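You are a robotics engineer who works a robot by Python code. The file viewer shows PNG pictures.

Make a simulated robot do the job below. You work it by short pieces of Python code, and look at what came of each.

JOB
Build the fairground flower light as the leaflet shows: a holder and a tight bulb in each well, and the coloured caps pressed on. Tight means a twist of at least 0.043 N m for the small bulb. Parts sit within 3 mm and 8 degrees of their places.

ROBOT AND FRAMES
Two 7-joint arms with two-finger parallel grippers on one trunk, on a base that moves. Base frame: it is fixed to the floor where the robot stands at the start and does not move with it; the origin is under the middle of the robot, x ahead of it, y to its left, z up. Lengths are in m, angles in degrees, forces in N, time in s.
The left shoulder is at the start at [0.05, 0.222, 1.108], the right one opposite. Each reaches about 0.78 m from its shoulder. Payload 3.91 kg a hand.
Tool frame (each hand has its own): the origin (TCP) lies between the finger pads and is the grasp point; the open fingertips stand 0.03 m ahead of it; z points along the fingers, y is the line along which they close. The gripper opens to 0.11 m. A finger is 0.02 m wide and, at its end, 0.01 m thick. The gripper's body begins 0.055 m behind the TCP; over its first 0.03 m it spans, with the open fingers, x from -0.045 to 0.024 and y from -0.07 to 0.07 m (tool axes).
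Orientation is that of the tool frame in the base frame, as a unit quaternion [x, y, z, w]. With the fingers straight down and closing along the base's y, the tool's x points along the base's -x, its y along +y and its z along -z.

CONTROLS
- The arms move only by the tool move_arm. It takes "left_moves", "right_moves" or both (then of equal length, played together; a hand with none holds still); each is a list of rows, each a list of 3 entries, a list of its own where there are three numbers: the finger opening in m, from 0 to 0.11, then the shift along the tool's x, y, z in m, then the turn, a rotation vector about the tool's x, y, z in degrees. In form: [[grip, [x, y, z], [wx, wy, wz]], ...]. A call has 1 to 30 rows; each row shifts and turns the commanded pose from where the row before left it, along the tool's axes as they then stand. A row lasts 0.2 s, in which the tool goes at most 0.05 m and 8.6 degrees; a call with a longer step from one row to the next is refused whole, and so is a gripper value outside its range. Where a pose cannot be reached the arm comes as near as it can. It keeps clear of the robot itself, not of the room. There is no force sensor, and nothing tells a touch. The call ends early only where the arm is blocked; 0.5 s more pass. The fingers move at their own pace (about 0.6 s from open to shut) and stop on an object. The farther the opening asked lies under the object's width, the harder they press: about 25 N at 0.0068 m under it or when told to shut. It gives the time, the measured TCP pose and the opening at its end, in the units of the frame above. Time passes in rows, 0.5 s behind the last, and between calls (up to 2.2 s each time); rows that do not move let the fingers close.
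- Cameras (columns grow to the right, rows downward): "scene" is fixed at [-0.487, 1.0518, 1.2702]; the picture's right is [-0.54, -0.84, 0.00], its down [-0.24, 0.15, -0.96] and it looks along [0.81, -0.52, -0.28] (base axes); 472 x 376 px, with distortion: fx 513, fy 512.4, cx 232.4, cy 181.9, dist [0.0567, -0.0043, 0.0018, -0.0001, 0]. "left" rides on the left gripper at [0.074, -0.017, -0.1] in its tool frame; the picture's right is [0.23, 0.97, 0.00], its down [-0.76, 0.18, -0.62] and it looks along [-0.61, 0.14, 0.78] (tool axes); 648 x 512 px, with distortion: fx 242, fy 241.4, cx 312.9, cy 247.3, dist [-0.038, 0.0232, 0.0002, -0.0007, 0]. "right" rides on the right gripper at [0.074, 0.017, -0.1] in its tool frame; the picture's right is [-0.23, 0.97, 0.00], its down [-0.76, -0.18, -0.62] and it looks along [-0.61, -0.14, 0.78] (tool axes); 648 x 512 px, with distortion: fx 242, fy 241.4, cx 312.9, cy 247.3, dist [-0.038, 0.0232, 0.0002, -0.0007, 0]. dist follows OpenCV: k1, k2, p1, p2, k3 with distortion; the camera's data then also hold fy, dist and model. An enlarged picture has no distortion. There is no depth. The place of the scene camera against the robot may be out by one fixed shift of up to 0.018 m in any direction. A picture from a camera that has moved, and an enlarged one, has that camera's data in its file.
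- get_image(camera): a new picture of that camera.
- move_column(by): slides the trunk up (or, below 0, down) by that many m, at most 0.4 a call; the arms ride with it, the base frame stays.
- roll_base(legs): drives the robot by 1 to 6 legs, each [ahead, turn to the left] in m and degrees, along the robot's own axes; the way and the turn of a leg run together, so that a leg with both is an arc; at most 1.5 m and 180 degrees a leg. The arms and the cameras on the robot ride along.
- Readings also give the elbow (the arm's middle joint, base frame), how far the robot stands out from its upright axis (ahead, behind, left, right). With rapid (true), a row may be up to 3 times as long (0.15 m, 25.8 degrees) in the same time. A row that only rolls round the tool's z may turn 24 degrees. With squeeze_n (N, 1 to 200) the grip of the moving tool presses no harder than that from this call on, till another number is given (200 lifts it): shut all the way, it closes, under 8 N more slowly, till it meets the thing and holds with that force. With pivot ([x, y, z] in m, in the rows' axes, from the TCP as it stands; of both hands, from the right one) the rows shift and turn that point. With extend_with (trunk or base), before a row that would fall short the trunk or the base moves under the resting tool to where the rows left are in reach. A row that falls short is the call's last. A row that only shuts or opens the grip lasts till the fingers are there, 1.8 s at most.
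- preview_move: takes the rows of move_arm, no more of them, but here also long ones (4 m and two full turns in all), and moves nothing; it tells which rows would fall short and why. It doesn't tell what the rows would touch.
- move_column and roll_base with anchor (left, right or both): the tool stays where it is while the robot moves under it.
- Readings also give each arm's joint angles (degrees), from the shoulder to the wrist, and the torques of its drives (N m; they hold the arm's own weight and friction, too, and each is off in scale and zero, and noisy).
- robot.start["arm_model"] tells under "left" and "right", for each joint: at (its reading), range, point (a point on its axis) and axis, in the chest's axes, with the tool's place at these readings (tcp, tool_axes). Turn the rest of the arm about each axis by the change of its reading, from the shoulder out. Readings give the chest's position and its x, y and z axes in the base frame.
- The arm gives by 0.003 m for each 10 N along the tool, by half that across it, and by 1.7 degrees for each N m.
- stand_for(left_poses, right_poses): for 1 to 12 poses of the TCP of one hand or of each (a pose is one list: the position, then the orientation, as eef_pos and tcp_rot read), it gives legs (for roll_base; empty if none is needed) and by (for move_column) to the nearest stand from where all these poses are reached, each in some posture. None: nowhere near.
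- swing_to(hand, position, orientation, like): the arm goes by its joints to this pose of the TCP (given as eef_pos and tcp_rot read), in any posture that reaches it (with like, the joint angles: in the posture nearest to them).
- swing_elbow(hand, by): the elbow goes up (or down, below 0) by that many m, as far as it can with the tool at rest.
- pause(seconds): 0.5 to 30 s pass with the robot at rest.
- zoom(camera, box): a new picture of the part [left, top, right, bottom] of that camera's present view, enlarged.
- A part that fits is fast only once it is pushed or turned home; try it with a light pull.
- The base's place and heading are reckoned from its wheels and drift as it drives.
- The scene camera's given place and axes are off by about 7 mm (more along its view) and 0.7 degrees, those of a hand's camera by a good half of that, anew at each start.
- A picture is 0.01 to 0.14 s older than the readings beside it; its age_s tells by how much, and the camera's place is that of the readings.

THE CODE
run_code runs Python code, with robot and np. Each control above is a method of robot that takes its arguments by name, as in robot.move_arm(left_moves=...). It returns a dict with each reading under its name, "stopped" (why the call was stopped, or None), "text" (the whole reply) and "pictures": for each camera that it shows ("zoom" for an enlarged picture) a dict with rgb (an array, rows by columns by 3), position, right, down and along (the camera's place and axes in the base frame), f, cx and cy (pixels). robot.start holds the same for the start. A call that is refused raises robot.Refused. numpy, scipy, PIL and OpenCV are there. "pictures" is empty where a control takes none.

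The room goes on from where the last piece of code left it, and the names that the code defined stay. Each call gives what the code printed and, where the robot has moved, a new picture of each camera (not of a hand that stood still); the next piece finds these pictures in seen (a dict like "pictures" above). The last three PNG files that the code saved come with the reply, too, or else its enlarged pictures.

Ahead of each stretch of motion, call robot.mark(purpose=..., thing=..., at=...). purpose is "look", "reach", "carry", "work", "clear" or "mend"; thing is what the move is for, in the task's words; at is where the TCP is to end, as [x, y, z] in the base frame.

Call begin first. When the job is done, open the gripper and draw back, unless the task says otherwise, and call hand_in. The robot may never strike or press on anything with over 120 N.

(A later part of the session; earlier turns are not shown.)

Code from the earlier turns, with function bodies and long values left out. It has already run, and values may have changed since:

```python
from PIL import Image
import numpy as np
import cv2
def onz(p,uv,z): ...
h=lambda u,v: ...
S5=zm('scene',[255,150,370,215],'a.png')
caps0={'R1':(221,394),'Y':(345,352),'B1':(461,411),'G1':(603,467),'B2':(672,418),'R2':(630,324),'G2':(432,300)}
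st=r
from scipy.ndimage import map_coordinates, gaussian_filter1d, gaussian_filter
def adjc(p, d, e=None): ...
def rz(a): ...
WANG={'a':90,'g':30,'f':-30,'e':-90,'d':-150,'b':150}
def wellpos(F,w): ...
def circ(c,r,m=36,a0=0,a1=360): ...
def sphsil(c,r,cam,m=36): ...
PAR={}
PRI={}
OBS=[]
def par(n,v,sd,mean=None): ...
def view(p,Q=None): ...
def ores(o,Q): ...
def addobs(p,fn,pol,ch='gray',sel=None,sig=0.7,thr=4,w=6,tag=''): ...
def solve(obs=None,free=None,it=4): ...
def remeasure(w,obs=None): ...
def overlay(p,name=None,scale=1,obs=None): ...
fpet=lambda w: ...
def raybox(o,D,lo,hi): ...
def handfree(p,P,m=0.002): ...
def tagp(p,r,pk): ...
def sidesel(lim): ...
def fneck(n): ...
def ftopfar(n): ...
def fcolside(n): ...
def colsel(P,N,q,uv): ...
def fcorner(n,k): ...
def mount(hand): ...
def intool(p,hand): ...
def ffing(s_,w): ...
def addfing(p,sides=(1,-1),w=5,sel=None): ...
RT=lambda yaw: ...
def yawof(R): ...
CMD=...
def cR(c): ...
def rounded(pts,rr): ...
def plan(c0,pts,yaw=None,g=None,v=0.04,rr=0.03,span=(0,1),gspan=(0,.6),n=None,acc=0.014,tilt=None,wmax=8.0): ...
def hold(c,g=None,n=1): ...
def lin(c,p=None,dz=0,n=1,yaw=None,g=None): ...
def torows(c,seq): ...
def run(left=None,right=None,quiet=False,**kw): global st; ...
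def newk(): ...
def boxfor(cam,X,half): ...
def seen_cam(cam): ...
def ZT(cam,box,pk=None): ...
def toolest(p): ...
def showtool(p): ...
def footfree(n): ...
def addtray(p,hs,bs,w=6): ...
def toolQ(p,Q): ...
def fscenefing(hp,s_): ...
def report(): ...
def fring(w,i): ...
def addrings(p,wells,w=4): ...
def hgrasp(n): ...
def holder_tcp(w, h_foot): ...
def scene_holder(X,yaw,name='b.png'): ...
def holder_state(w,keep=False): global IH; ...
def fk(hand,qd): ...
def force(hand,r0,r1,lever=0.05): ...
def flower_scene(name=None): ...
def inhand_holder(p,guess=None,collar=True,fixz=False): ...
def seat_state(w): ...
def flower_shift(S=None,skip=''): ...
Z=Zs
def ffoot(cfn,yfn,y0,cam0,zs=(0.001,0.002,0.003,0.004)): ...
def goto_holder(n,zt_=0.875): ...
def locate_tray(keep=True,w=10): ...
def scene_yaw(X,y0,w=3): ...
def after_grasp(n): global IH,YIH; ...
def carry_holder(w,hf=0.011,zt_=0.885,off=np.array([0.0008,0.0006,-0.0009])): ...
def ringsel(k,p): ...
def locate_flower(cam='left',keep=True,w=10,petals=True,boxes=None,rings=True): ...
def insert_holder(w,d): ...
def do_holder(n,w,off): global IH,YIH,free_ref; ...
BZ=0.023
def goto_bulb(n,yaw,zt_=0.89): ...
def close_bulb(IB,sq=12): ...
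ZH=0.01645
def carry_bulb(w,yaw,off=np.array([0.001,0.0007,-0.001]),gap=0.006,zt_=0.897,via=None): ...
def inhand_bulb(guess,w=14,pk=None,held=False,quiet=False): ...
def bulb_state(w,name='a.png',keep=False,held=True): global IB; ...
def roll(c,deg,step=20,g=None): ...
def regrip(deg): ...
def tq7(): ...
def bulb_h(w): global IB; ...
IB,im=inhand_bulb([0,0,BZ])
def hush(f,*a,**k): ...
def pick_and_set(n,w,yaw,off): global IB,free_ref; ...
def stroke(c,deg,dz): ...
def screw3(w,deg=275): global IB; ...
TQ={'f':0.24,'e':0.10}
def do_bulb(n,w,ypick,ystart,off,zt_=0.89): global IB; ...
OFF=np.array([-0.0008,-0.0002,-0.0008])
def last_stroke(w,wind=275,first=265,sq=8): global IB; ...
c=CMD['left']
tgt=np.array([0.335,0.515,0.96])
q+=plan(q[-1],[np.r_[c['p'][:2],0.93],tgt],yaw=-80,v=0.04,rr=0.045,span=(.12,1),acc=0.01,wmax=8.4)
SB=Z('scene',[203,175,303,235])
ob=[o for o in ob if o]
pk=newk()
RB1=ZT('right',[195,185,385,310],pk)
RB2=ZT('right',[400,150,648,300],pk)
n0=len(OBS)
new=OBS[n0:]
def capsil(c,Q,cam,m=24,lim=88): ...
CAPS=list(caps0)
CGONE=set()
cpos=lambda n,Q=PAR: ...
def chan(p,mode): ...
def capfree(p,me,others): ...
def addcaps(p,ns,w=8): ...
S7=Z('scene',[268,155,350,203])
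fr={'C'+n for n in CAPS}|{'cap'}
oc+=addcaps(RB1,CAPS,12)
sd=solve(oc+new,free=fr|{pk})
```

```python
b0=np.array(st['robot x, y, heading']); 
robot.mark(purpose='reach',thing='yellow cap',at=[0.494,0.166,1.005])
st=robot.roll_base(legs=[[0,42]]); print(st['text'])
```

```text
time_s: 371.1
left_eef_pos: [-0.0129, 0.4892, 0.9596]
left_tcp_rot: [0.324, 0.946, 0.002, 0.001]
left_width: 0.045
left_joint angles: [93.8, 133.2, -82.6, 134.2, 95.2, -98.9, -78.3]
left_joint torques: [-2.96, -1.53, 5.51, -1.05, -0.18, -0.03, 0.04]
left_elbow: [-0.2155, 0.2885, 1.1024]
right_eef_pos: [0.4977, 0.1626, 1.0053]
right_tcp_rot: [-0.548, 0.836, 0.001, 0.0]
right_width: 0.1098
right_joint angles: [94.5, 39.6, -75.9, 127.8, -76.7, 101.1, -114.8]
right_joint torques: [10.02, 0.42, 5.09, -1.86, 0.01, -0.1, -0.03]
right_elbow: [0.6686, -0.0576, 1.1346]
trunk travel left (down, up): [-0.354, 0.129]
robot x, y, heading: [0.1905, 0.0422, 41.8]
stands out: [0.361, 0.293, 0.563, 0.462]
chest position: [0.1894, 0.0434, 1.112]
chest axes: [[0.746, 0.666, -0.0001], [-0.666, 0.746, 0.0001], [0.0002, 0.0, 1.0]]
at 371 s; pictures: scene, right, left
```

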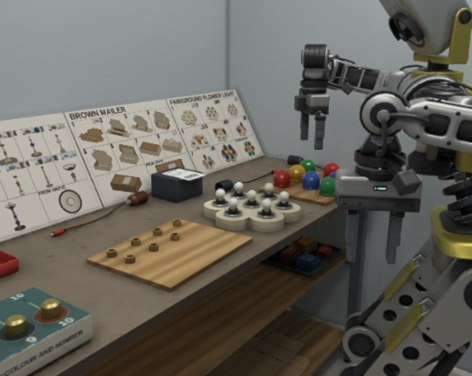

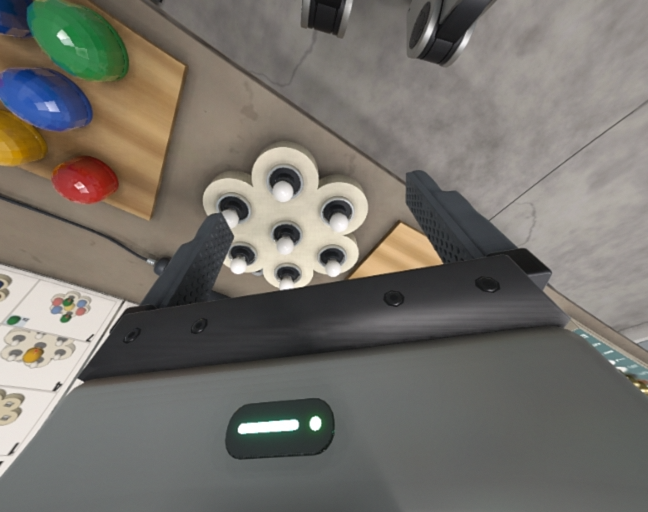

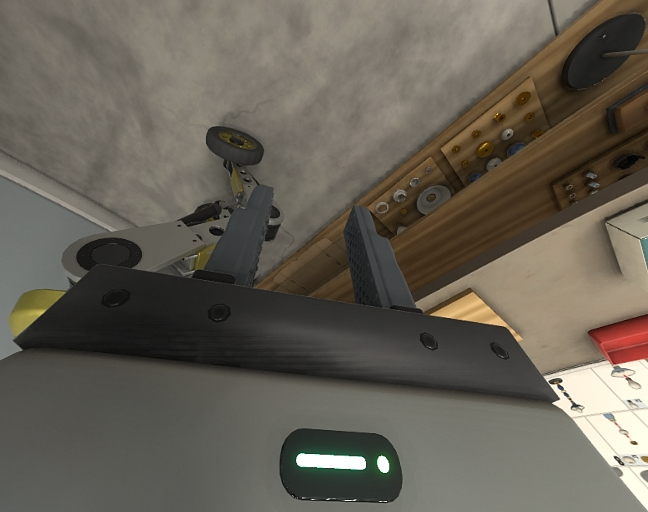

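```python
par('drift',[0,0,0],[.01,.01,.03]); PIV=np.array([0.19,0.043,0])
def view(p,Q=None):
    Q=PAR if Q is None else Q
    q=adjc(p,Q['d_'+p['cam']],Q[p['pk']] if p.get('pk') else None)
    if p.get('dr') and p.get('pk'):
        d=Q['drift']; R=rz(np.degrees(d[2])); q['position']=R@(q['position']-PIV)+PIV+[d[0],d[1],0]
        for k in ('right','down','along'): q[k]=R@q[k]
    return q
def ZT(cam,box,pk=None):
    p=tagp(Z(cam,box),st,pk); p['dr']=True; return p
def handfree(p,P,m=0.002):
    if p['cam']=='scene': return np.ones(len(P),bool)
    if p.get('pk'):
        t,R=toolest(p); pos=view(p)['position']
    else: t,R=p['tool']; pos=p['position']
    w=p['width']/2; o=(pos-t)@R; D=(P-t)@R-o
    hit=raybox(o,D,[-.05,-.1,-.09],[.024+m,.1,-.055+m])
    for s_ in (1,-1):
        y=sorted([s_*(w-m),s_*(w+.012+m)]); hit|=raybox(o,D,[-.01-m,y[0],-.06],[.01+m,y[1],.03+m])
        y=sorted([s_*(w-m),s_*(w+.02+m)]); hit|=raybox(o,D,[-.011-m,y[0],-.06],[.011+m,y[1],.005])
    return ~hit
pk=newk(); RC1=ZT('right',[190,130,400,300],pk); RC2=ZT('right',[0,0,260,215],pk)
RF1=ZT('right',[140,200,260,305],pk); RF2=ZT('right',[385,160,505,265],pk)
n0=len(OBS); new=[addobs(RC1,fpet(k),-1,sel=ringsel(k,RC1),w=14,tag='pet'+k,sig=5) for k in WANG]; new=[o for o in new if o]
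solve(new,free={'drift'}); remeasure(7,new); solve(new,free={'drift',pk}); remeasure(3,new)
for o in new: o['sig']=1
for k in 'abcdefg': addobs(RC1,fring(k,0),+1,ch='rb',w=3,tag='rin'+k,sel=ringsel(k,RC1),thr=2,sig=1.5)
addcaps(RC2,CAPS,8); qc=addfing(RF1,(-1,),w=8); qd=addfing(RF2,(1,),w=6)
SG=Z('scene',[285,95,355,160]); RC1['it']=intool(RC1,'right')
sf=[addobs(SG,fscenefing(RC1,s_),+1,w=12,tag='sfing',thr=6,sig=3) for s_ in(1,-1)]
new=OBS[n0:]; RO=[o for o in OBS if o['p']['cam']=='right' or o in new or o['tag'].startswith('cap')] if False else [o for o in OBS if o['p']['cam']=='right' or o['tag'].startswith('cap')]+[o for o in sf if o]
FRR={'drift','d_right','cap'}|{'C'+n for n in CAPS}|{o['p'].get('pk') for o in RO if o['p']['cam']=='right'}
solve(RO,free=FRR); remeasure(5,new)
for o in sf: o['sig']=0.7
solve(RO,free=FRR); remeasure(2.5,new); sd=solve(RO,free=FRR)
for k in sorted(k for k in FRR if k): print(k,PAR[k],sd[k])
t,R=toolest(RC1); print(t,yawof(R),R[:,2])
a=np.vstack([np.hstack([overlay(RC1),overlay(RC2)]),np.hstack([cv2.resize(overlay(SG),(648,513)),overlay(qc)])]); Image.fromarray(a).save('a.png')
```

```text
CB1 [ 0.7178 -0.0355] [0.0002 0.0002]
CB2 [ 0.6703 -0.0994] [0.0002 0.0002]
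CG1 [ 0.6345 -0.0342] [0.0002 0.0002]
CG2 [ 0.8514 -0.133 ] [0.0005 0.0005]
CR1 [0.7844 0.0302] [0.0003 0.0002]
CR2 [ 0.7709 -0.1749] [0.0004 0.0004]
CY [ 0.8072 -0.0502] [0.0003 0.0002]
cap [0.0272 0.0258 0.0274 0.0289] [0.0001 0.0002 0.0001 0.0001]
d_right [ 0.0004  0.0031  0.0014  0.0017  0.0023 -0.0016] [0.0001 0.0002 0.0001 0.0011 0.0009 0.0004]
drift [0.001  0.0004 0.0043] [0.0007 0.0009 0.0021]
p114 [ 0.0011  0.002  -0.0005  0.0001 -0.0017  0.0021] [0.0004 0.0004 0.0004 0.001  0.0012 0.0008]
p115 [ 0.      0.     -0.0005 -0.0015  0.0007  0.    ] [0.0007 0.0007 0.0001 0.0011 0.0008 0.002 ]
pRA [-0.0001  0.0007 -0.0002  0.0003 -0.0001 -0.0005] [0.0003 0.0003 0.0003 0.0008 0.001  0.0007]
[0.4984 0.1656 1.0053] 66.75503654967122 [-0.0022  0.0002 -1.    ]
at 371 s; pictures: a.png
```

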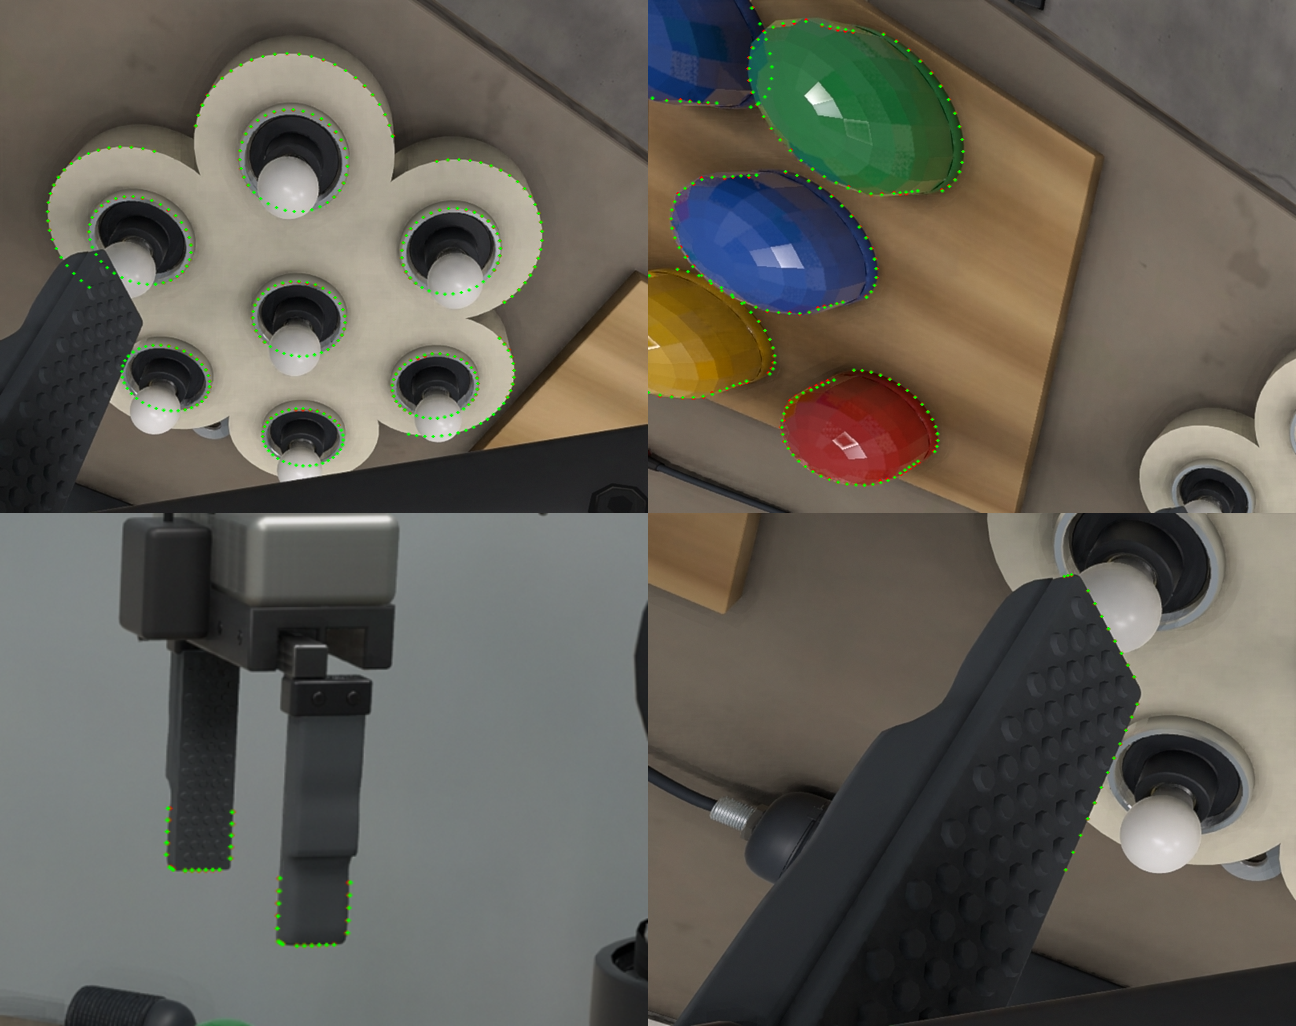

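```python
t,R=toolest(RC1); CMD['right']=dict(p=t.copy(),yaw=yawof(R),g=0.11,tilt=np.zeros(3))
def clearance(n,yaw,gone,g=0.066):
    out=9
    for j in CAPS:
        if j==n or j in gone: continue
        d=rz(-yaw)[:2,:2]@(PAR['C'+j]-PAR['C'+n]); dx=max(abs(d[0])-0.0105,0); dy=max(abs(d[1])-(g/2+0.016),0); out=min(out,np.hypot(dx,dy)-0.028)
    return out
gone=set()
for n in ['Y','R1','R2','B1','B2','G2','G1']:
    print(n,{y:round(clearance(n,y,gone)*1e3) for y in (-15,0,15,30,45,60)}); gone.add(n)
CZ=0.0398; OFFR=np.zeros(3)
def inhand_cap(col,guess,w=14,held=False,quiet=False):
    C=ZT('right',[200,125,430,307],None); q=intool(C,'right'); q['tool']=(np.zeros(3),np.eye(3)); par('ic',guess,[.004,.004,.003] if not held else [.002,.0002,.002]); n0=len(OBS)
    if held: PRI['ic'][0][1]=0
    Fm=np.diag([1.,-1,-1])
    def f(Q,c):
        P,N,T=capsil(Fm@Q['ic'],Q,Fm@c,m=40,lim=92); return P@Fm,N@Fm,T@Fm
    o=addobs(q,f,-1,ch=col,w=w,thr=3,sel=lambda P,N,qq,uv:handfree(dict(q,position=qq['position']),P,m=0.0012)); del OBS[n0:]
    o['sig']=4; solve([o],free={'ic'}); o['sig']=1; remeasure(5,[o]); solve([o],free={'ic'}); remeasure(3,[o]); sd=solve([o],free={'ic'})
    if not quiet: print('cap in hand',PAR['ic']*1e3,sd['ic']*1e3,'n',o['ok'].sum(),'mad %.2f'%np.median(np.abs(ores(o,PAR))))
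    return PAR['ic'].copy(),overlay(q,obs=[o])
def goto_cap(n,yaw,first=False,zt_=0.90):
    c=CMD['right']; tgt=cpos(n)+[0,0,CZ]-OFFR; nm={'Y':'yellow','R':'red','B':'blue','G':'green'}[n[0]]
    if first: q=plan(c,[np.r_[tgt[:2],0.92],tgt],yaw=yaw,g=0.066,v=0.04,rr=0.045,span=(0,.8),acc=0.01)
    else: q=hold(c,g=0.066); q+=plan(q[-1],[np.r_[c['p'][:2],zt_],np.r_[tgt[:2],zt_],tgt],yaw=yaw,v=0.04,rr=0.03,span=(.15,.8),acc=0.01)
    pv=robot.preview_move(right_moves=torows(c,q))['text']; assert 'every row is in reach' in pv,pv
    robot.mark(purpose='reach',thing=nm+' cap',at=list(map(float,tgt))); run(right=q)
goto_cap('Y',35,first=True)
IC,im=inhand_cap('Y',[0,0,CZ]); Image.fromarray(im).save('a.png')
```

```text
Y {-15: 12, 0: 6, 15: 7, 30: 6, 45: 11, 60: 14}
R1 {-15: 21, 0: 31, 15: 43, 30: 52, 45: 55, 60: 52}
R2 {-15: 30, 0: 42, 15: 50, 30: 49, 45: 48, 60: 38}
B1 {-15: 3, 0: 12, 15: 24, 30: 33, 45: 21, 60: 10}
B2 {-15: 13, 0: 2, 15: -4, 30: -3, 45: -3, 60: 4}
G2 {-15: 197, 0: 184, 15: 174, 30: 165, 45: 161, 60: 161}
G1 {-15: 9000, 0: 9000, 15: 9000, 30: 9000, 45: 9000, 60: 9000}
right t 374.5 rows 16 cmd [ 0.8072 -0.0502  0.812 ] 35.0 err mm [-0.3 -3.8 -0.8] rot [ 0.   0.  -0.2] w 0.0662 
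   q [70.6, 79.3, -88.1, 88.9, -93.4, 72.7, -162.8] tq [8.21, 3.52, 5.61, -0.55, -0.09, -0.09, 0.04] chest [0.1892, 0.0434, 1.1119]
cap in hand [-1.098  -1.6952 38.6183] [0.0859 0.0521 0.1192] n 56 mad 0.69
at 375 s; pictures: scene, right, a.png
```

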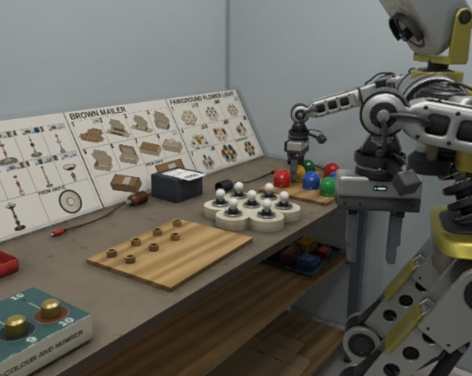

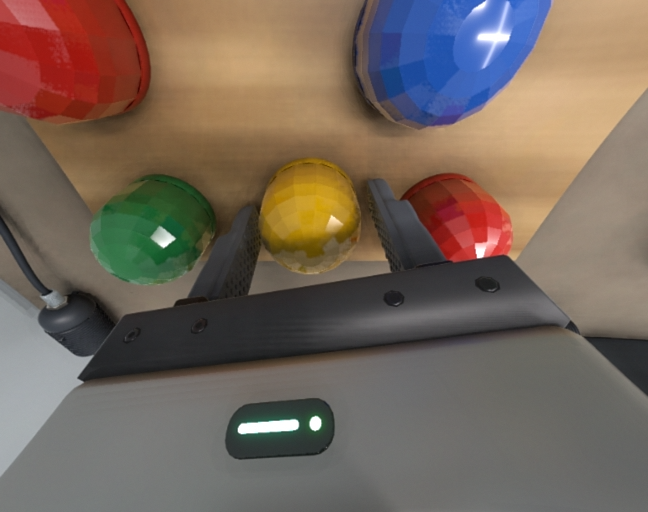

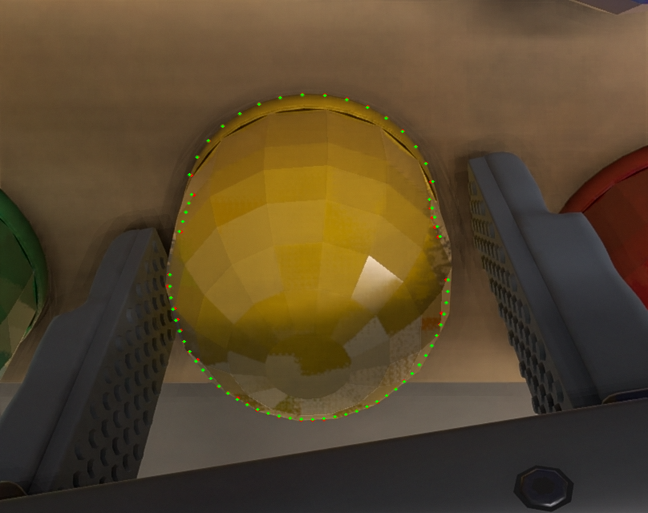

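```python
CNAME={'Y':'yellow','R':'red','B':'blue','G':'green'}; CAPPED={}
def close_cap(n):
    global IC
    c=CMD['right']; tgt=c['p']+cR(c)@np.array([IC[0],IC[1],0])*0.8
    robot.mark(purpose='reach',thing=CNAME[n[0]]+' cap',at=list(map(float,tgt)))
    q=lin(c,tgt,g=0.061); q+=hold(q[-1],g=0.044); run(right=q); CGONE.add(n)
    IC,im=inhand_cap(n[0],[0,0,IC[2]],held=True,w=10); return im
def carry_cap(n,w,yaw,h_=0.0105,zt_=0.903,off=None):
    c=CMD['right']; tgt=wellpos(PAR['F'],w)+[0,0,h_]-RT(yaw)@IC-(OFFF if off is None else off)
    q=plan(c,[np.r_[c['p'][:2],zt_],np.r_[tgt[:2],zt_],tgt],yaw=yaw,v=0.04,rr=0.03,span=(.2,.8),acc=0.01)
    pv=robot.preview_move(right_moves=torows(c,q))['text']; assert 'every row is in reach' in pv,pv
    robot.mark(purpose='carry',thing=CNAME[n[0]]+' cap',at=list(map(float,tgt))); run(right=q)
OFFF=np.array([0.0003,-0.0003,-0.0008])
im=close_cap('Y'); assert 0.051<st['right_width']<0.056
carry_cap('Y','c',35)
Image.fromarray(im).save('a.png')
```

```text
right t 375.2 rows 2 cmd [ 0.8087 -0.0508  0.812 ] 35.0 err mm [-1.8 -2.9  0.2] rot [ 0.   0.  -0.2] w 0.057 
   q [70.7, 79.2, -88.0, 88.5, -93.3, 72.9, -163.2] tq [8.42, 3.78, 5.5, -0.3, -0.06, -0.11, 0.04] chest [0.1893, 0.0434, 1.1119]
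cap in hand [-0.8728 -0.0078 38.3725] [0.0868 0.0545 0.1224] n 51 mad 0.72
Traceback (most recent call last):
  File "code75", line 15, in <module>
    im=close_cap('Y'); assert 0.051<st['right_width']<0.056
                              ^^^^^^^^^^^^^^^^^^^^^^^^^^^^^
AssertionError
at 375 s; pictures: scene, right, 892_zoom.png
```

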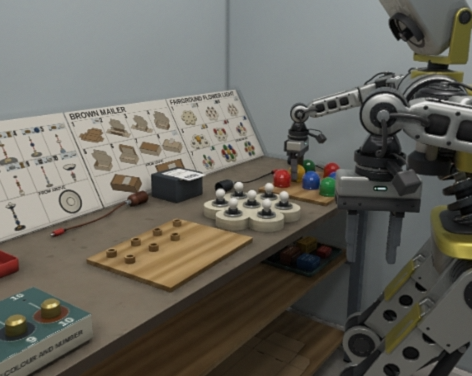

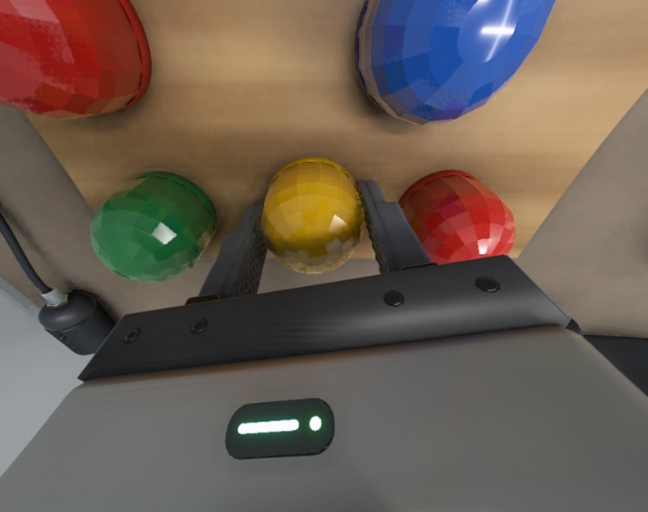

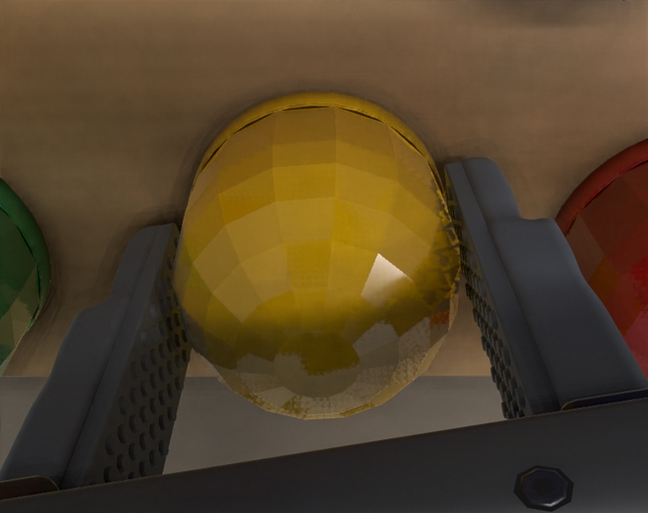

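```python
carry_cap('Y','c',35)
def ringsel(k,p):
    def f(P,N,q,uv):
        ok=handfree(p,P); o=q['position']; D=P-o; sph=[]
        for j in 'abcdefg':
            c=wellpos(PAR['F'],j)
            sph+=[(c+[0,0,hz],r) for hz,r in (((0.003,0.031),(0.015,0.031),(0.027,0.031)) if j in CAPPED else ((0.008,0.016),(0.016,0.016),(0.032,0.016)))]
        if HELD[0] and p.get('pk'):
            t,R=toolest(p); sph+=[(t+R@(IC-[0,0,hz]),0.031) for hz in (0.002,0.014,0.027)]
        for C,r in sph:
            s_=np.clip(((C-o)*D).sum(1)/(D*D).sum(1),0,1); ok&=np.linalg.norm(o+s_[:,None]*D-C,axis=1)>r
        return ok
    return f
HELD=[True]
def locate_flower_r(keep=False,w=12):
    pk=newk(); PRI[pk]=(np.zeros(6),np.array([.0015,.0015,.001,.002,.002,.003])); n0=len(OBS); ps=[]
    for box in [[170,0,500,262],[0,30,310,290],[350,50,648,290]]:
        p=ZT('right',box,pk); ps.append(p)
        for k in WANG: addobs(p,fpet(k),-1,sel=ringsel(k,p),w=w,tag='pet'+k,sig=4)
    new=OBS[n0:]; solve(new,free={pk})
    for o in new: o['sig']=1
    remeasure(5,new); solve(new,free={pk})
    for p in ps:
        for k in 'abcdefg':
            if k not in CAPPED: addobs(p,fring(k,0),+1,ch='rb',w=3,tag='rin'+k,sel=ringsel(k,p),thr=2,sig=1.5)
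    new=OBS[n0:]; remeasure(2.5,new); sd=solve(new,free={pk})
    r=np.concatenate([ores(o,PAR)*o['sig'] for o in new]); print('n',len(r),'mad %.2f'%np.median(np.abs(r)),'sd',sd[pk][:3]*1e3)
    if not keep: del OBS[n0:]
    return ps,new
def scene_cap(col,X,w):
    S=Z('scene',boxfor('scene',X+[0,0,.02],30)); par('sc',X,[.002,.002,.002]); n0=len(OBS)
    q=view(S); v=q['along'][:2]/np.linalg.norm(q['along'][:2]); sdv=np.array([v[1],-v[0],0]); par('sc',[0,0],[.003,.003])
    fn=lambda Q,c:capsil(X+Q['sc'][0]*sdv+[0,0,Q['sc'][1]],Q,c)
    o=addobs(S,fn,-1,ch=col,w=5,thr=6); del OBS[n0:]
    solve([o],free={'sc'}); remeasure(3,[o]); solve([o],free={'sc'}); W=wellpos(PAR['F'],w)
    print('scene: cap right of well %.2f (hand cam %.2f), height %.2f (hand cam %.2f) n %d'%(((X-W)@sdv+PAR['sc'][0])*1e3,(X-W)@sdv*1e3,(X[2]-W[2]+PAR['sc'][1])*1e3,(X[2]-W[2])*1e3,o['ok'].sum()))
    return overlay(S,scale=1.36,obs=[o])[:510]
def cap_state(col,w,keep=False,name='a.png'):
    global IC
    ps,new=locate_flower_r(keep=keep); t,R=showtool(ps[0]); IC,im=inhand_cap(col,IC,held=True,w=8)
    X=t+R@IC; d=X-wellpos(PAR['F'],w); print('rim - well mm',d*1e3); b=scene_cap(col,X,w)
    if name: Image.fromarray(np.hstack([im[:510,80:560],b[:,80:560]])).save(name)
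    return d
d=cap_state('Y','c',keep=True); free_ref=st
```

```text
right t 379.0 rows 17 cmd [0.6196 0.2626 0.8388] 35.0 err mm [-1.5 -2.5 -1.2] rot [ 0.03 -0.11 -0.2 ] w 0.057 
   q [77.4, 32.1, -88.0, 92.6, -101.0, 85.8, -112.3] tq [14.2, -0.27, 5.83, -0.08, 0.0, -0.07, -0.01] chest [0.1892, 0.042, 1.109]
n 176 mad 0.19 sd [0.2054 0.1665 0.0968]
tool [0.618  0.263  0.8373] yaw 34.86 minus cmd mm [-1.55  0.41 -1.51] rot [-0.03 -0.12 -0.14]
cap in hand [-1.2087 -0.1901 38.66  ] [0.0849 0.048  0.118 ] n 57 mad 0.68
rim - well mm [-1.3856  0.7321  9.5072]
scene: cap right of well 0.43 (hand cam 0.13), height 8.93 (hand cam 9.51) n 34
at 379 s; pictures: scene, right, a.png
```

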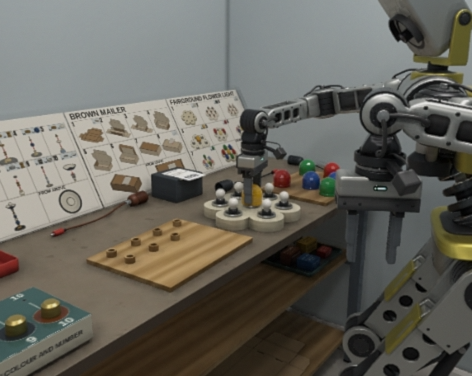

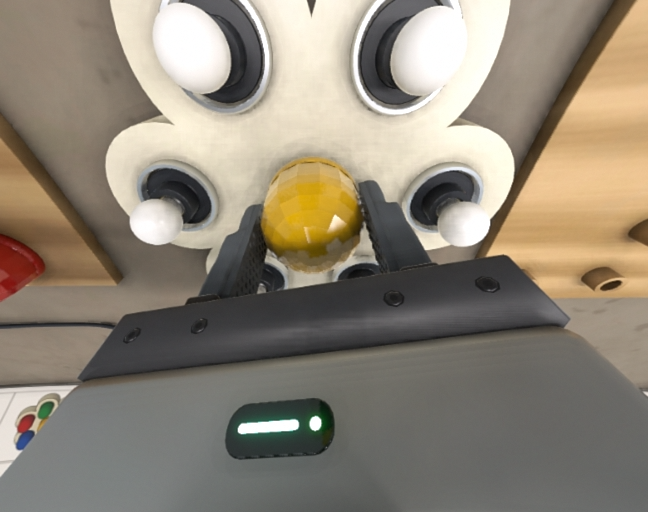

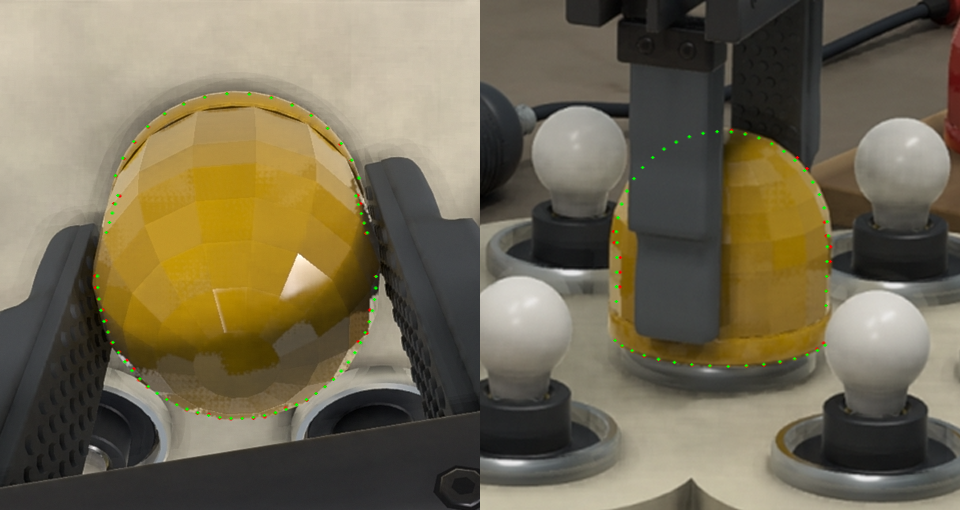

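```python
c=CMD['right']; xy=c['p'][:2]+[0.0014,-0.0005]; z0=c['p'][2]-d[2]
q=lin(c,np.r_[xy,z0+0.008]); q+=lin(q[-1],np.r_[xy,z0+0.002],n=3)
robot.mark(purpose='carry',thing='yellow cap',at=list(map(float,q[-1]['p']))); run(right=q)
d=cap_state('Y','c'); force('right',free_ref,st);
```

```text
right t 380.2 rows 4 cmd [0.621  0.2621 0.8313] 35.0 err mm [-1.4 -0.6 -0.6] rot [-0.11 -0.03 -0.34] w 0.057 
   q [76.8, 31.9, -88.2, 91.7, -101.3, 85.3, -112.9] tq [14.64, -0.13, 5.86, -0.29, -0.4, -0.31, 0.01] chest [0.189, 0.0418, 1.109]
n 172 mad 0.15 sd [0.2011 0.1585 0.1028]
tool [0.62   0.2628 0.8311] yaw 34.87 minus cmd mm [-1.02  0.73 -0.12] rot [-0.19  0.07 -0.13]
cap in hand [-1.5032 -0.3432 40.1083] [0.0858 0.0491 0.139 ] n 54 mad 1.15
rim - well mm [0.7442 0.483  1.9293]
scene: cap right of well -0.25 (hand cam -0.81), height 2.78 (hand cam 1.93) n 34
force on tool [-1.8381 -0.0953  0.6649] resid [ 0.1141 -0.0047 -0.1414  0.2211 -0.03    0.0001  0.02  ]
at 380 s; pictures: scene, right, a.png
```

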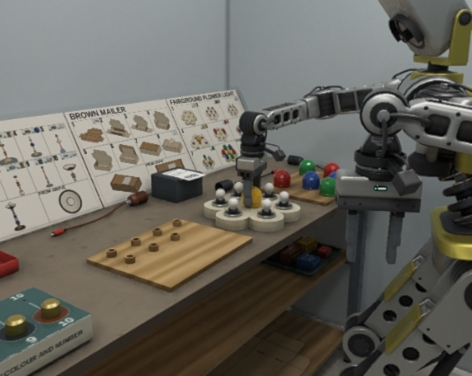

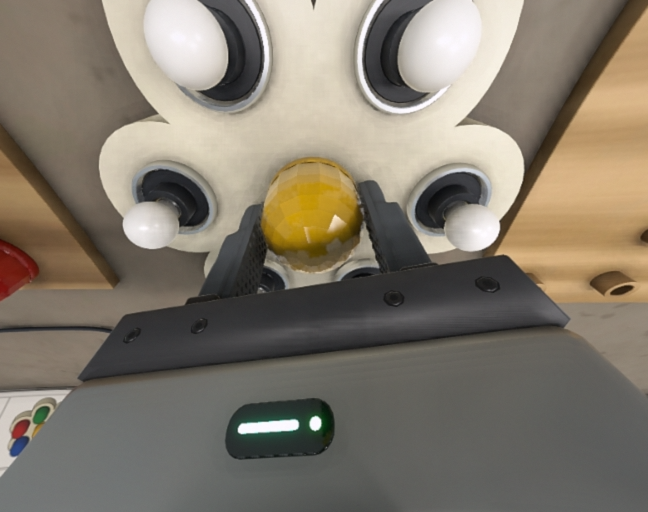

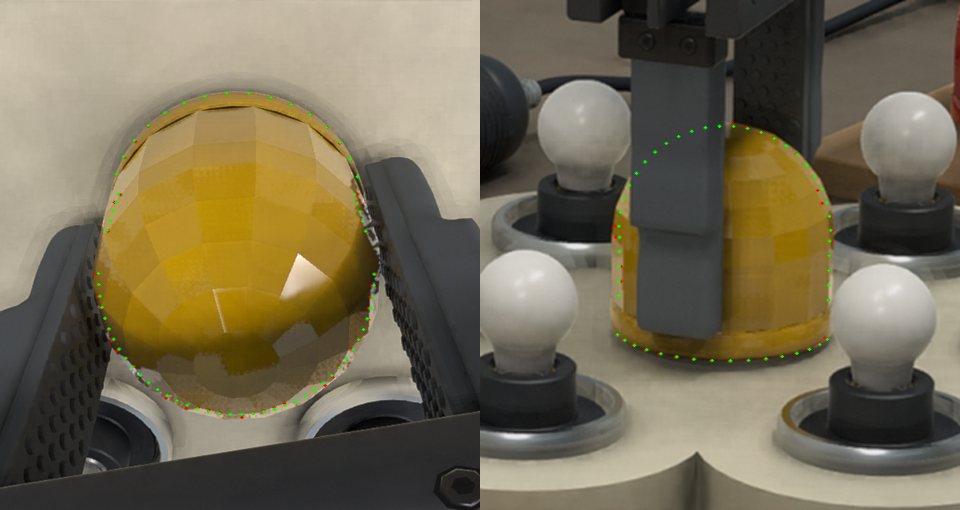

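```python
IC=np.array([-0.0012,-0.0001,0.03866]); IC0=IC.copy()
def cap_press_state(col,w,name='a.png'):
    ps,new=hush(locate_flower_r); t,R=showtool(ps[0]); X=t+R@IC0; W=wellpos(PAR['F'],w); print('rim if no slip',(X-W)*1e3)
    X2=W+[0,0,max(X[2]-W[2],0)]; b=scene_cap(col,X2,w); F=force('right',free_ref,st)
    C=ZT('right',[230,130,400,264],None)
    if name: Image.fromarray(np.hstack([C['rgb'][:510,80:560],b[:,80:560]])).save(name)
    return X-W,F
c=CMD['right']; q=lin(c,c['p']+[-0.0003,-0.0002,-0.003],n=1); q+=lin(q[-1],dz=-0.008,n=3)
robot.mark(purpose='work',thing='yellow cap',at=list(map(float,q[-1]['p']))); run(right=q)
cap_press_state('Y','c');
```

```text
right t 381.2 rows 4 cmd [0.6207 0.2619 0.8203] 35.0 err mm [-1.4 -2.1  8. ] rot [-0.01 -0.36 -0.34] w 0.057 
   q [76.5, 31.9, -88.4, 91.6, -101.7, 84.9, -112.9] tq [8.13, -1.05, 2.18, -1.75, -0.7, -1.44, -0.03] chest [0.1882, 0.0425, 1.1091]
tool [0.6195 0.2622 0.8286] yaw 34.85 minus cmd mm [-1.19  0.36  8.37] rot [-0.05 -0.16 -0.15]
rim if no slip [0.0442 0.0287 0.8781]
scene: cap right of well 0.62 (hand cam 0.00), height 0.49 (hand cam 0.88) n 34
force on tool [-5.4581 -3.4401 18.439 ] resid [-0.2062 -0.0613  0.1738 -0.1477  0.0149  0.0055 -0.0198]
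at 381 s; pictures: scene, a.png
```

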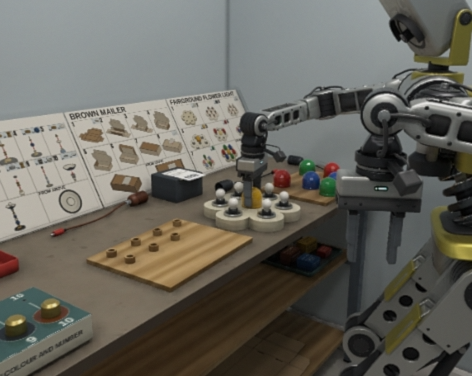

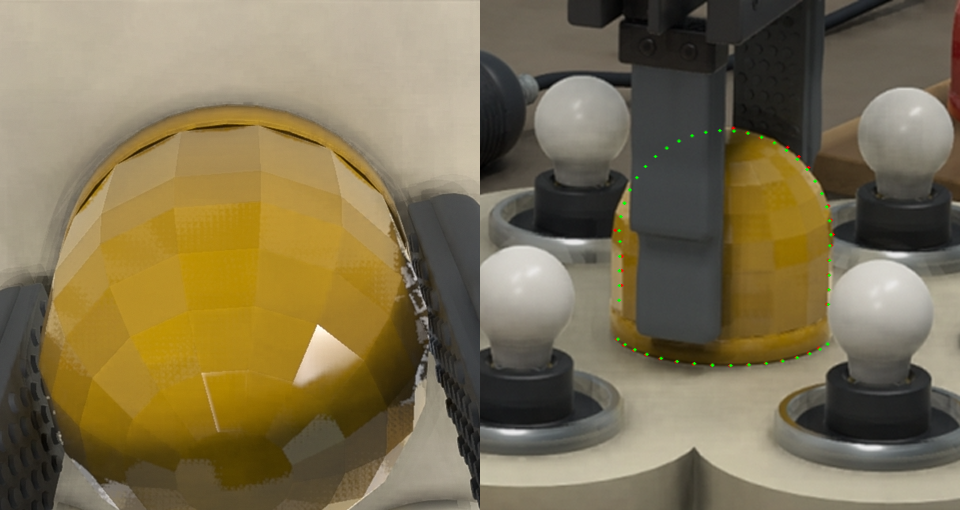

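```python
c=CMD['right']; q=lin(c,np.r_[c['p'][:2],0.8322],n=3)
robot.mark(purpose='work',thing='yellow cap',at=list(map(float,q[-1]['p']))); run(right=q)
cap_press_state('Y','c'); flower_shift();
```

```text
right t 382.0 rows 3 cmd [0.6207 0.2619 0.8322] 35.0 err mm [-1.4 -2.1 -3.8] rot [-0.15 -0.29 -0.34] w 0.057 
   q [76.7, 32.1, -88.4, 92.0, -101.7, 85.0, -112.6] tq [17.01, 0.84, 7.56, 0.23, -0.25, -0.15, 0.05] chest [0.1897, 0.0434, 1.1084]
tool [0.6195 0.2623 0.8287] yaw 34.86 minus cmd mm [-1.16  0.38 -3.54] rot [-0.1  -0.14 -0.14]
rim if no slip [0.0534 0.0212 0.9049]
scene: cap right of well 0.65 (hand cam 0.00), height 0.49 (hand cam 0.90) n 35
force on tool [-0.9651  0.3479 -5.7527] resid [ 0.1009  0.9802 -0.1224  0.2858 -0.0027 -0.0387  0.06  ]
flower shift mm [ 1.3512 -0.8191] deg -0.03
at 382 s; pictures: scene, a.png
```

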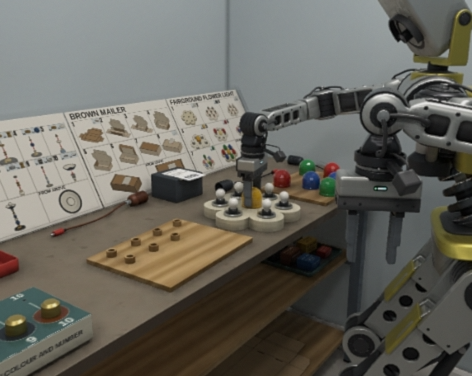

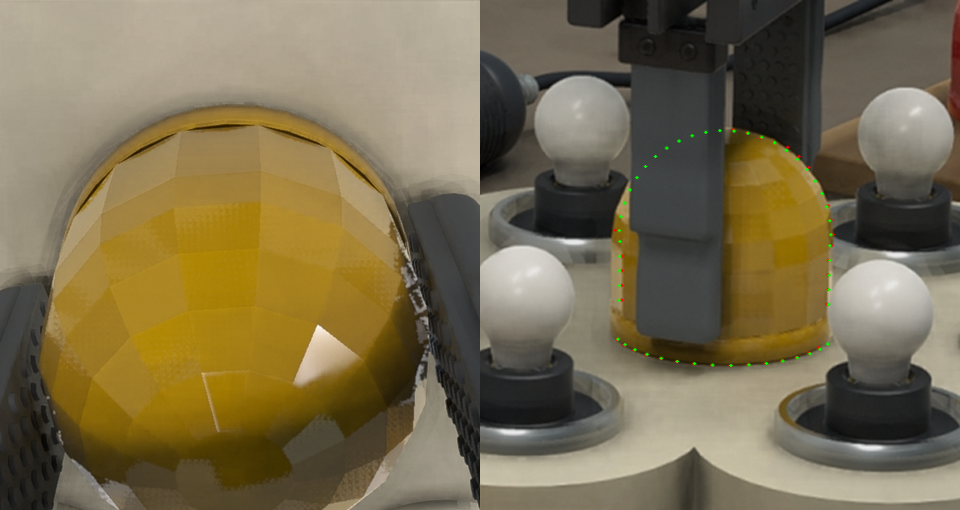

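```python
par('rr2',0.029,.002)
def inhand_rim(col,guess,w=12,cal=False):
    C=ZT('right',[230,130,400,264],None); q=intool(C,'right'); q['tool']=(np.zeros(3),np.eye(3)); par('ir',guess[:2],[.004,.004]); n0=len(OBS)
    f=lambda Q,c:circ(np.r_[Q['ir'],guess[2]-0.0005],Q['rr2'][0],40,13-62,13+66)
    o=addobs(q,f,-1,ch=col,w=w,thr=3,sel=lambda P,N,qq,uv:handfree(dict(q,position=qq['position']),P,m=0.0012)); del OBS[n0:]
    fr={'rr2'} if cal else {'ir'}
    o['sig']=4; solve([o],free=fr); o['sig']=1; remeasure(5,[o]); solve([o],free=fr); remeasure(3,[o]); solve([o],free=fr)
    print('rim in hand',PAR['ir']*1e3,'r',PAR['rr2']*1e3,'n',o['ok'].sum(),'mad %.2f'%np.median(np.abs(ores(o,PAR))))
    return np.r_[PAR['ir'],guess[2]],overlay(q,obs=[o])
inhand_rim('Y',np.array([-0.00115,-0.0001,0.0389]),cal=True); inhand_rim('Y',np.array([-0.00115,-0.0001,0.0389]))
CAPPED['c']='Y'; HELD[0]=False
OFFR=np.array([-0.0016,0.0006,-0.001]); OFFF=np.array([-0.0012,0.0005,-0.0011])
def fetch_cap(n,w,ypick,yplace):
    global IC,IC0,free_ref
    goto_cap(n,ypick); IC,im=inhand_cap(n[0],[0,0,CZ]); assert np.abs(IC[:2]).max()<0.005
    c=CMD['right']; tgt=c['p']+cR(c)@np.array([IC[0],IC[1],0])*0.8
    robot.mark(purpose='reach',thing=CNAME[n[0]]+' cap',at=list(map(float,tgt)))
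    q=lin(c,tgt,g=0.063); q+=hold(q[-1],g=0.046); run(right=q,quiet=True); CGONE.add(n); HELD[0]=True
    assert 0.054<st['right_width']<0.059,st['right_width']
    IC,im=inhand_rim(n[0],np.array([0,0,CZ])); IC0=IC.copy()
    carry_cap(n,w,yplace); free_ref=st
    ps,new=locate_flower_r(); t,R=showtool(ps[0]); IC,im=inhand_rim(n[0],IC); IC0=IC.copy(); X=t+R@IC; d=X-wellpos(PAR['F'],w); print('rim - well mm',d*1e3)
    b=scene_cap(n[0],X,w); Image.fromarray(np.hstack([im[:510,80:560],b[:,80:560]])).save('a.png'); return d
d=fetch_cap('R1','a',25,35)
```

```text
rim in hand [-1.15 -0.1 ] r [28.9525] n 39 mad 0.29
rim in hand [-1.165  -0.0054] r [28.9525] n 39 mad 0.24
right t 385.8 rows 16 cmd [0.786  0.0296 0.813 ] 25.0 err mm [-1.2 -2.9 -2. ] rot [-0.05  0.22  0.07] w 0.0661 
   q [70.1, 69.3, -85.3, 90.4, -97.1, 76.2, -141.6] tq [9.92, 3.02, 5.49, -0.31, -0.05, -0.09, -0.04] chest [0.1895, 0.0428, 1.1131]
cap in hand [-0.6994  0.0225 39.0721] [0.0817 0.0455 0.1122] n 63 mad 0.71
rim in hand [-0.8783 -0.087 ] r [28.9525] n 39 mad 0.15
right t 390.3 rows 17 cmd [0.589  0.3438 0.8405] 35.0 err mm [-0.1  0.2 -0.1] rot [ 0.04  0.25 -0.34] w 0.0565 
   q [78.2, 15.2, -87.7, 74.5, -100.6, 86.0, -113.3] tq [14.85, -0.82, 5.26, 0.13, -0.02, -0.05, 0.02] chest [0.1895, 0.0428, 1.113]
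n 119 mad 0.18 sd [0.1831 0.2398 0.2342]
tool [0.5893 0.3456 0.8408] yaw 34.72 minus cmd mm [0.34 1.79 0.32] rot [ 0.11  0.23 -0.28]
rim in hand [-1.4835 -1.0295] r [28.9525] n 40 mad 1.75
rim - well mm [ 2.4183  0.9334 11.9129]
scene: cap right of well -1.72 (hand cam -2.09), height 12.01 (hand cam 11.91) n 34
at 390 s; pictures: scene, right, a.png
```

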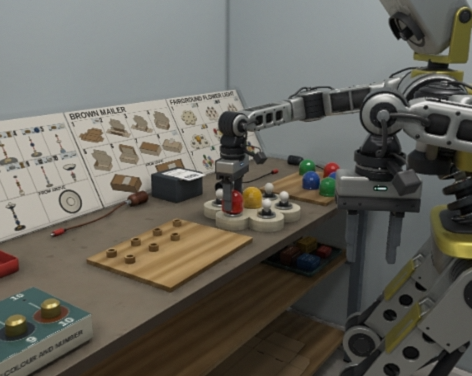

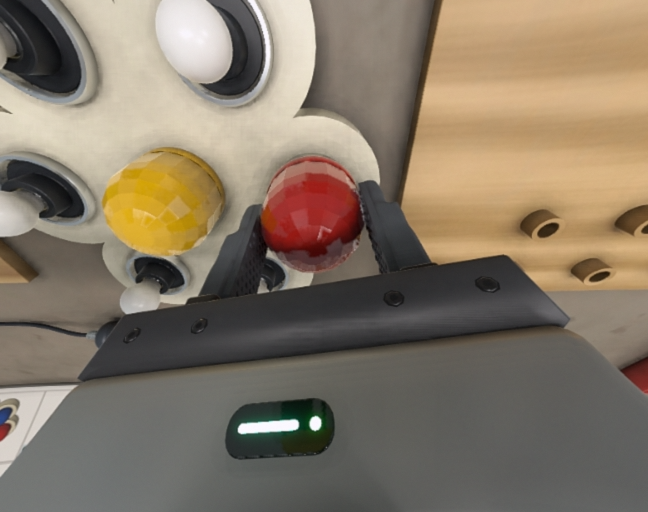

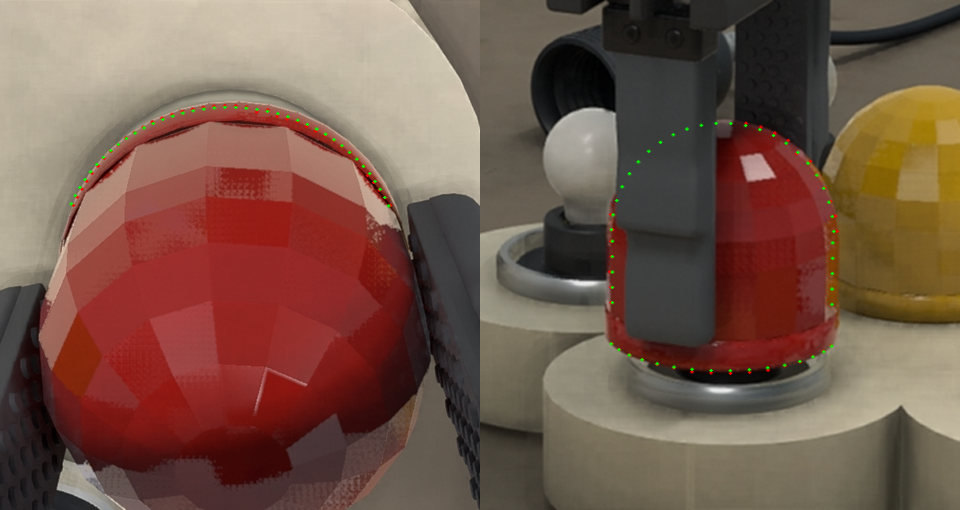

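```python
IC=np.array([-0.0008,-0.00005,0.0393]); IC0=IC.copy()
def rim_offset(w):
    ps,new=hush(locate_flower_r); t,R=showtool(ps[0]); d=t+R@IC0-wellpos(PAR['F'],w); print('rim - well mm',d*1e3); return d
def press_cap(n,w,d,two=True):
    global free_ref
    nm=CNAME[n[0]]+' cap'; c=CMD['right']
    if two:
        q=lin(c,c['p']-[d[0]*.6,d[1]*.6,d[2]-0.008]); robot.mark(purpose='carry',thing=nm,at=list(map(float,q[-1]['p']-[0,0,.007]))); run(right=q,quiet=True); d=rim_offset(w); free_ref=st; c=CMD['right']
        assert np.abs(d[:2]).max()<0.0018
    xy=c['p'][:2]-d[:2]*0.9; z0=c['p'][2]-d[2]
    q=lin(c,np.r_[xy,z0+0.007]); q+=lin(q[-1],np.r_[xy,z0+0.001],n=2); q+=lin(q[-1],np.r_[xy,z0-0.008],n=3)
    robot.mark(purpose='work',thing=nm,at=list(map(float,q[-1]['p']))); run(right=q,quiet=True)
    d1,F1=cap_press_state(n[0],w,name=None); assert d1[2]<0.0022,'not down'
    c=CMD['right']; zt_=wellpos(PAR['F'],w)[2]+d1[2]+IC0[2]+0.0005+0.0027
    q=lin(c,np.r_[c['p'][:2],zt_],n=3); robot.mark(purpose='work',thing=nm,at=list(map(float,q[-1]['p']))); run(right=q,quiet=True)
    d2,F2=cap_press_state(n[0],w); print('ROSE mm %.2f under pull %.1f N'%((d2[2]-d1[2])*1e3,-F2[2]))
    if d2[2]-d1[2]<0.0006: CAPPED[w]=n; HELD[0]=False
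    return d2[2]-d1[2]
d=rim_offset('a'); press_cap('R1','a',d)
```

```text
tool [0.5893 0.3456 0.8408] yaw 34.72 minus cmd mm [0.35 1.78 0.35] rot [ 0.12  0.23 -0.28]
rim - well mm [ 1.3035  1.3422 12.4526]
tool [0.5886 0.3449 0.8368] yaw 34.76 minus cmd mm [0.38 1.89 0.74] rot [ 0.08  0.2  -0.24]
rim - well mm [0.5752 0.6216 8.3835]
tool [0.5879 0.3444 0.8287] yaw 34.71 minus cmd mm [0.27 1.95 9.02] rot [ 0.13 -0.   -0.29]
rim if no slip [0.0874 0.1498 0.2852]
scene: cap right of well -0.10 (hand cam 0.00), height 0.71 (hand cam 0.29) n 35
force on tool [ 0.5357 -1.5379 19.5548] resid [ 0.0221 -0.4795 -0.004  -0.1165 -0.0056  0.0157  0.0801]
tool [0.5879 0.3443 0.8286] yaw 34.72 minus cmd mm [ 0.28  1.93 -3.23] rot [ 0.15  0.01 -0.28]
rim if no slip [0.0945 0.1509 0.2557]
scene: cap right of well -0.05 (hand cam 0.00), height 0.72 (hand cam 0.26) n 34
force on tool [ 4.5384  2.1061 -6.482 ] resid [ 0.0532  0.7802 -0.1255  0.3944 -0.0171 -0.0259  0.0899]
ROSE mm -0.03 under pull 6.5 N
at 393 s; pictures: scene, right, a.png
```

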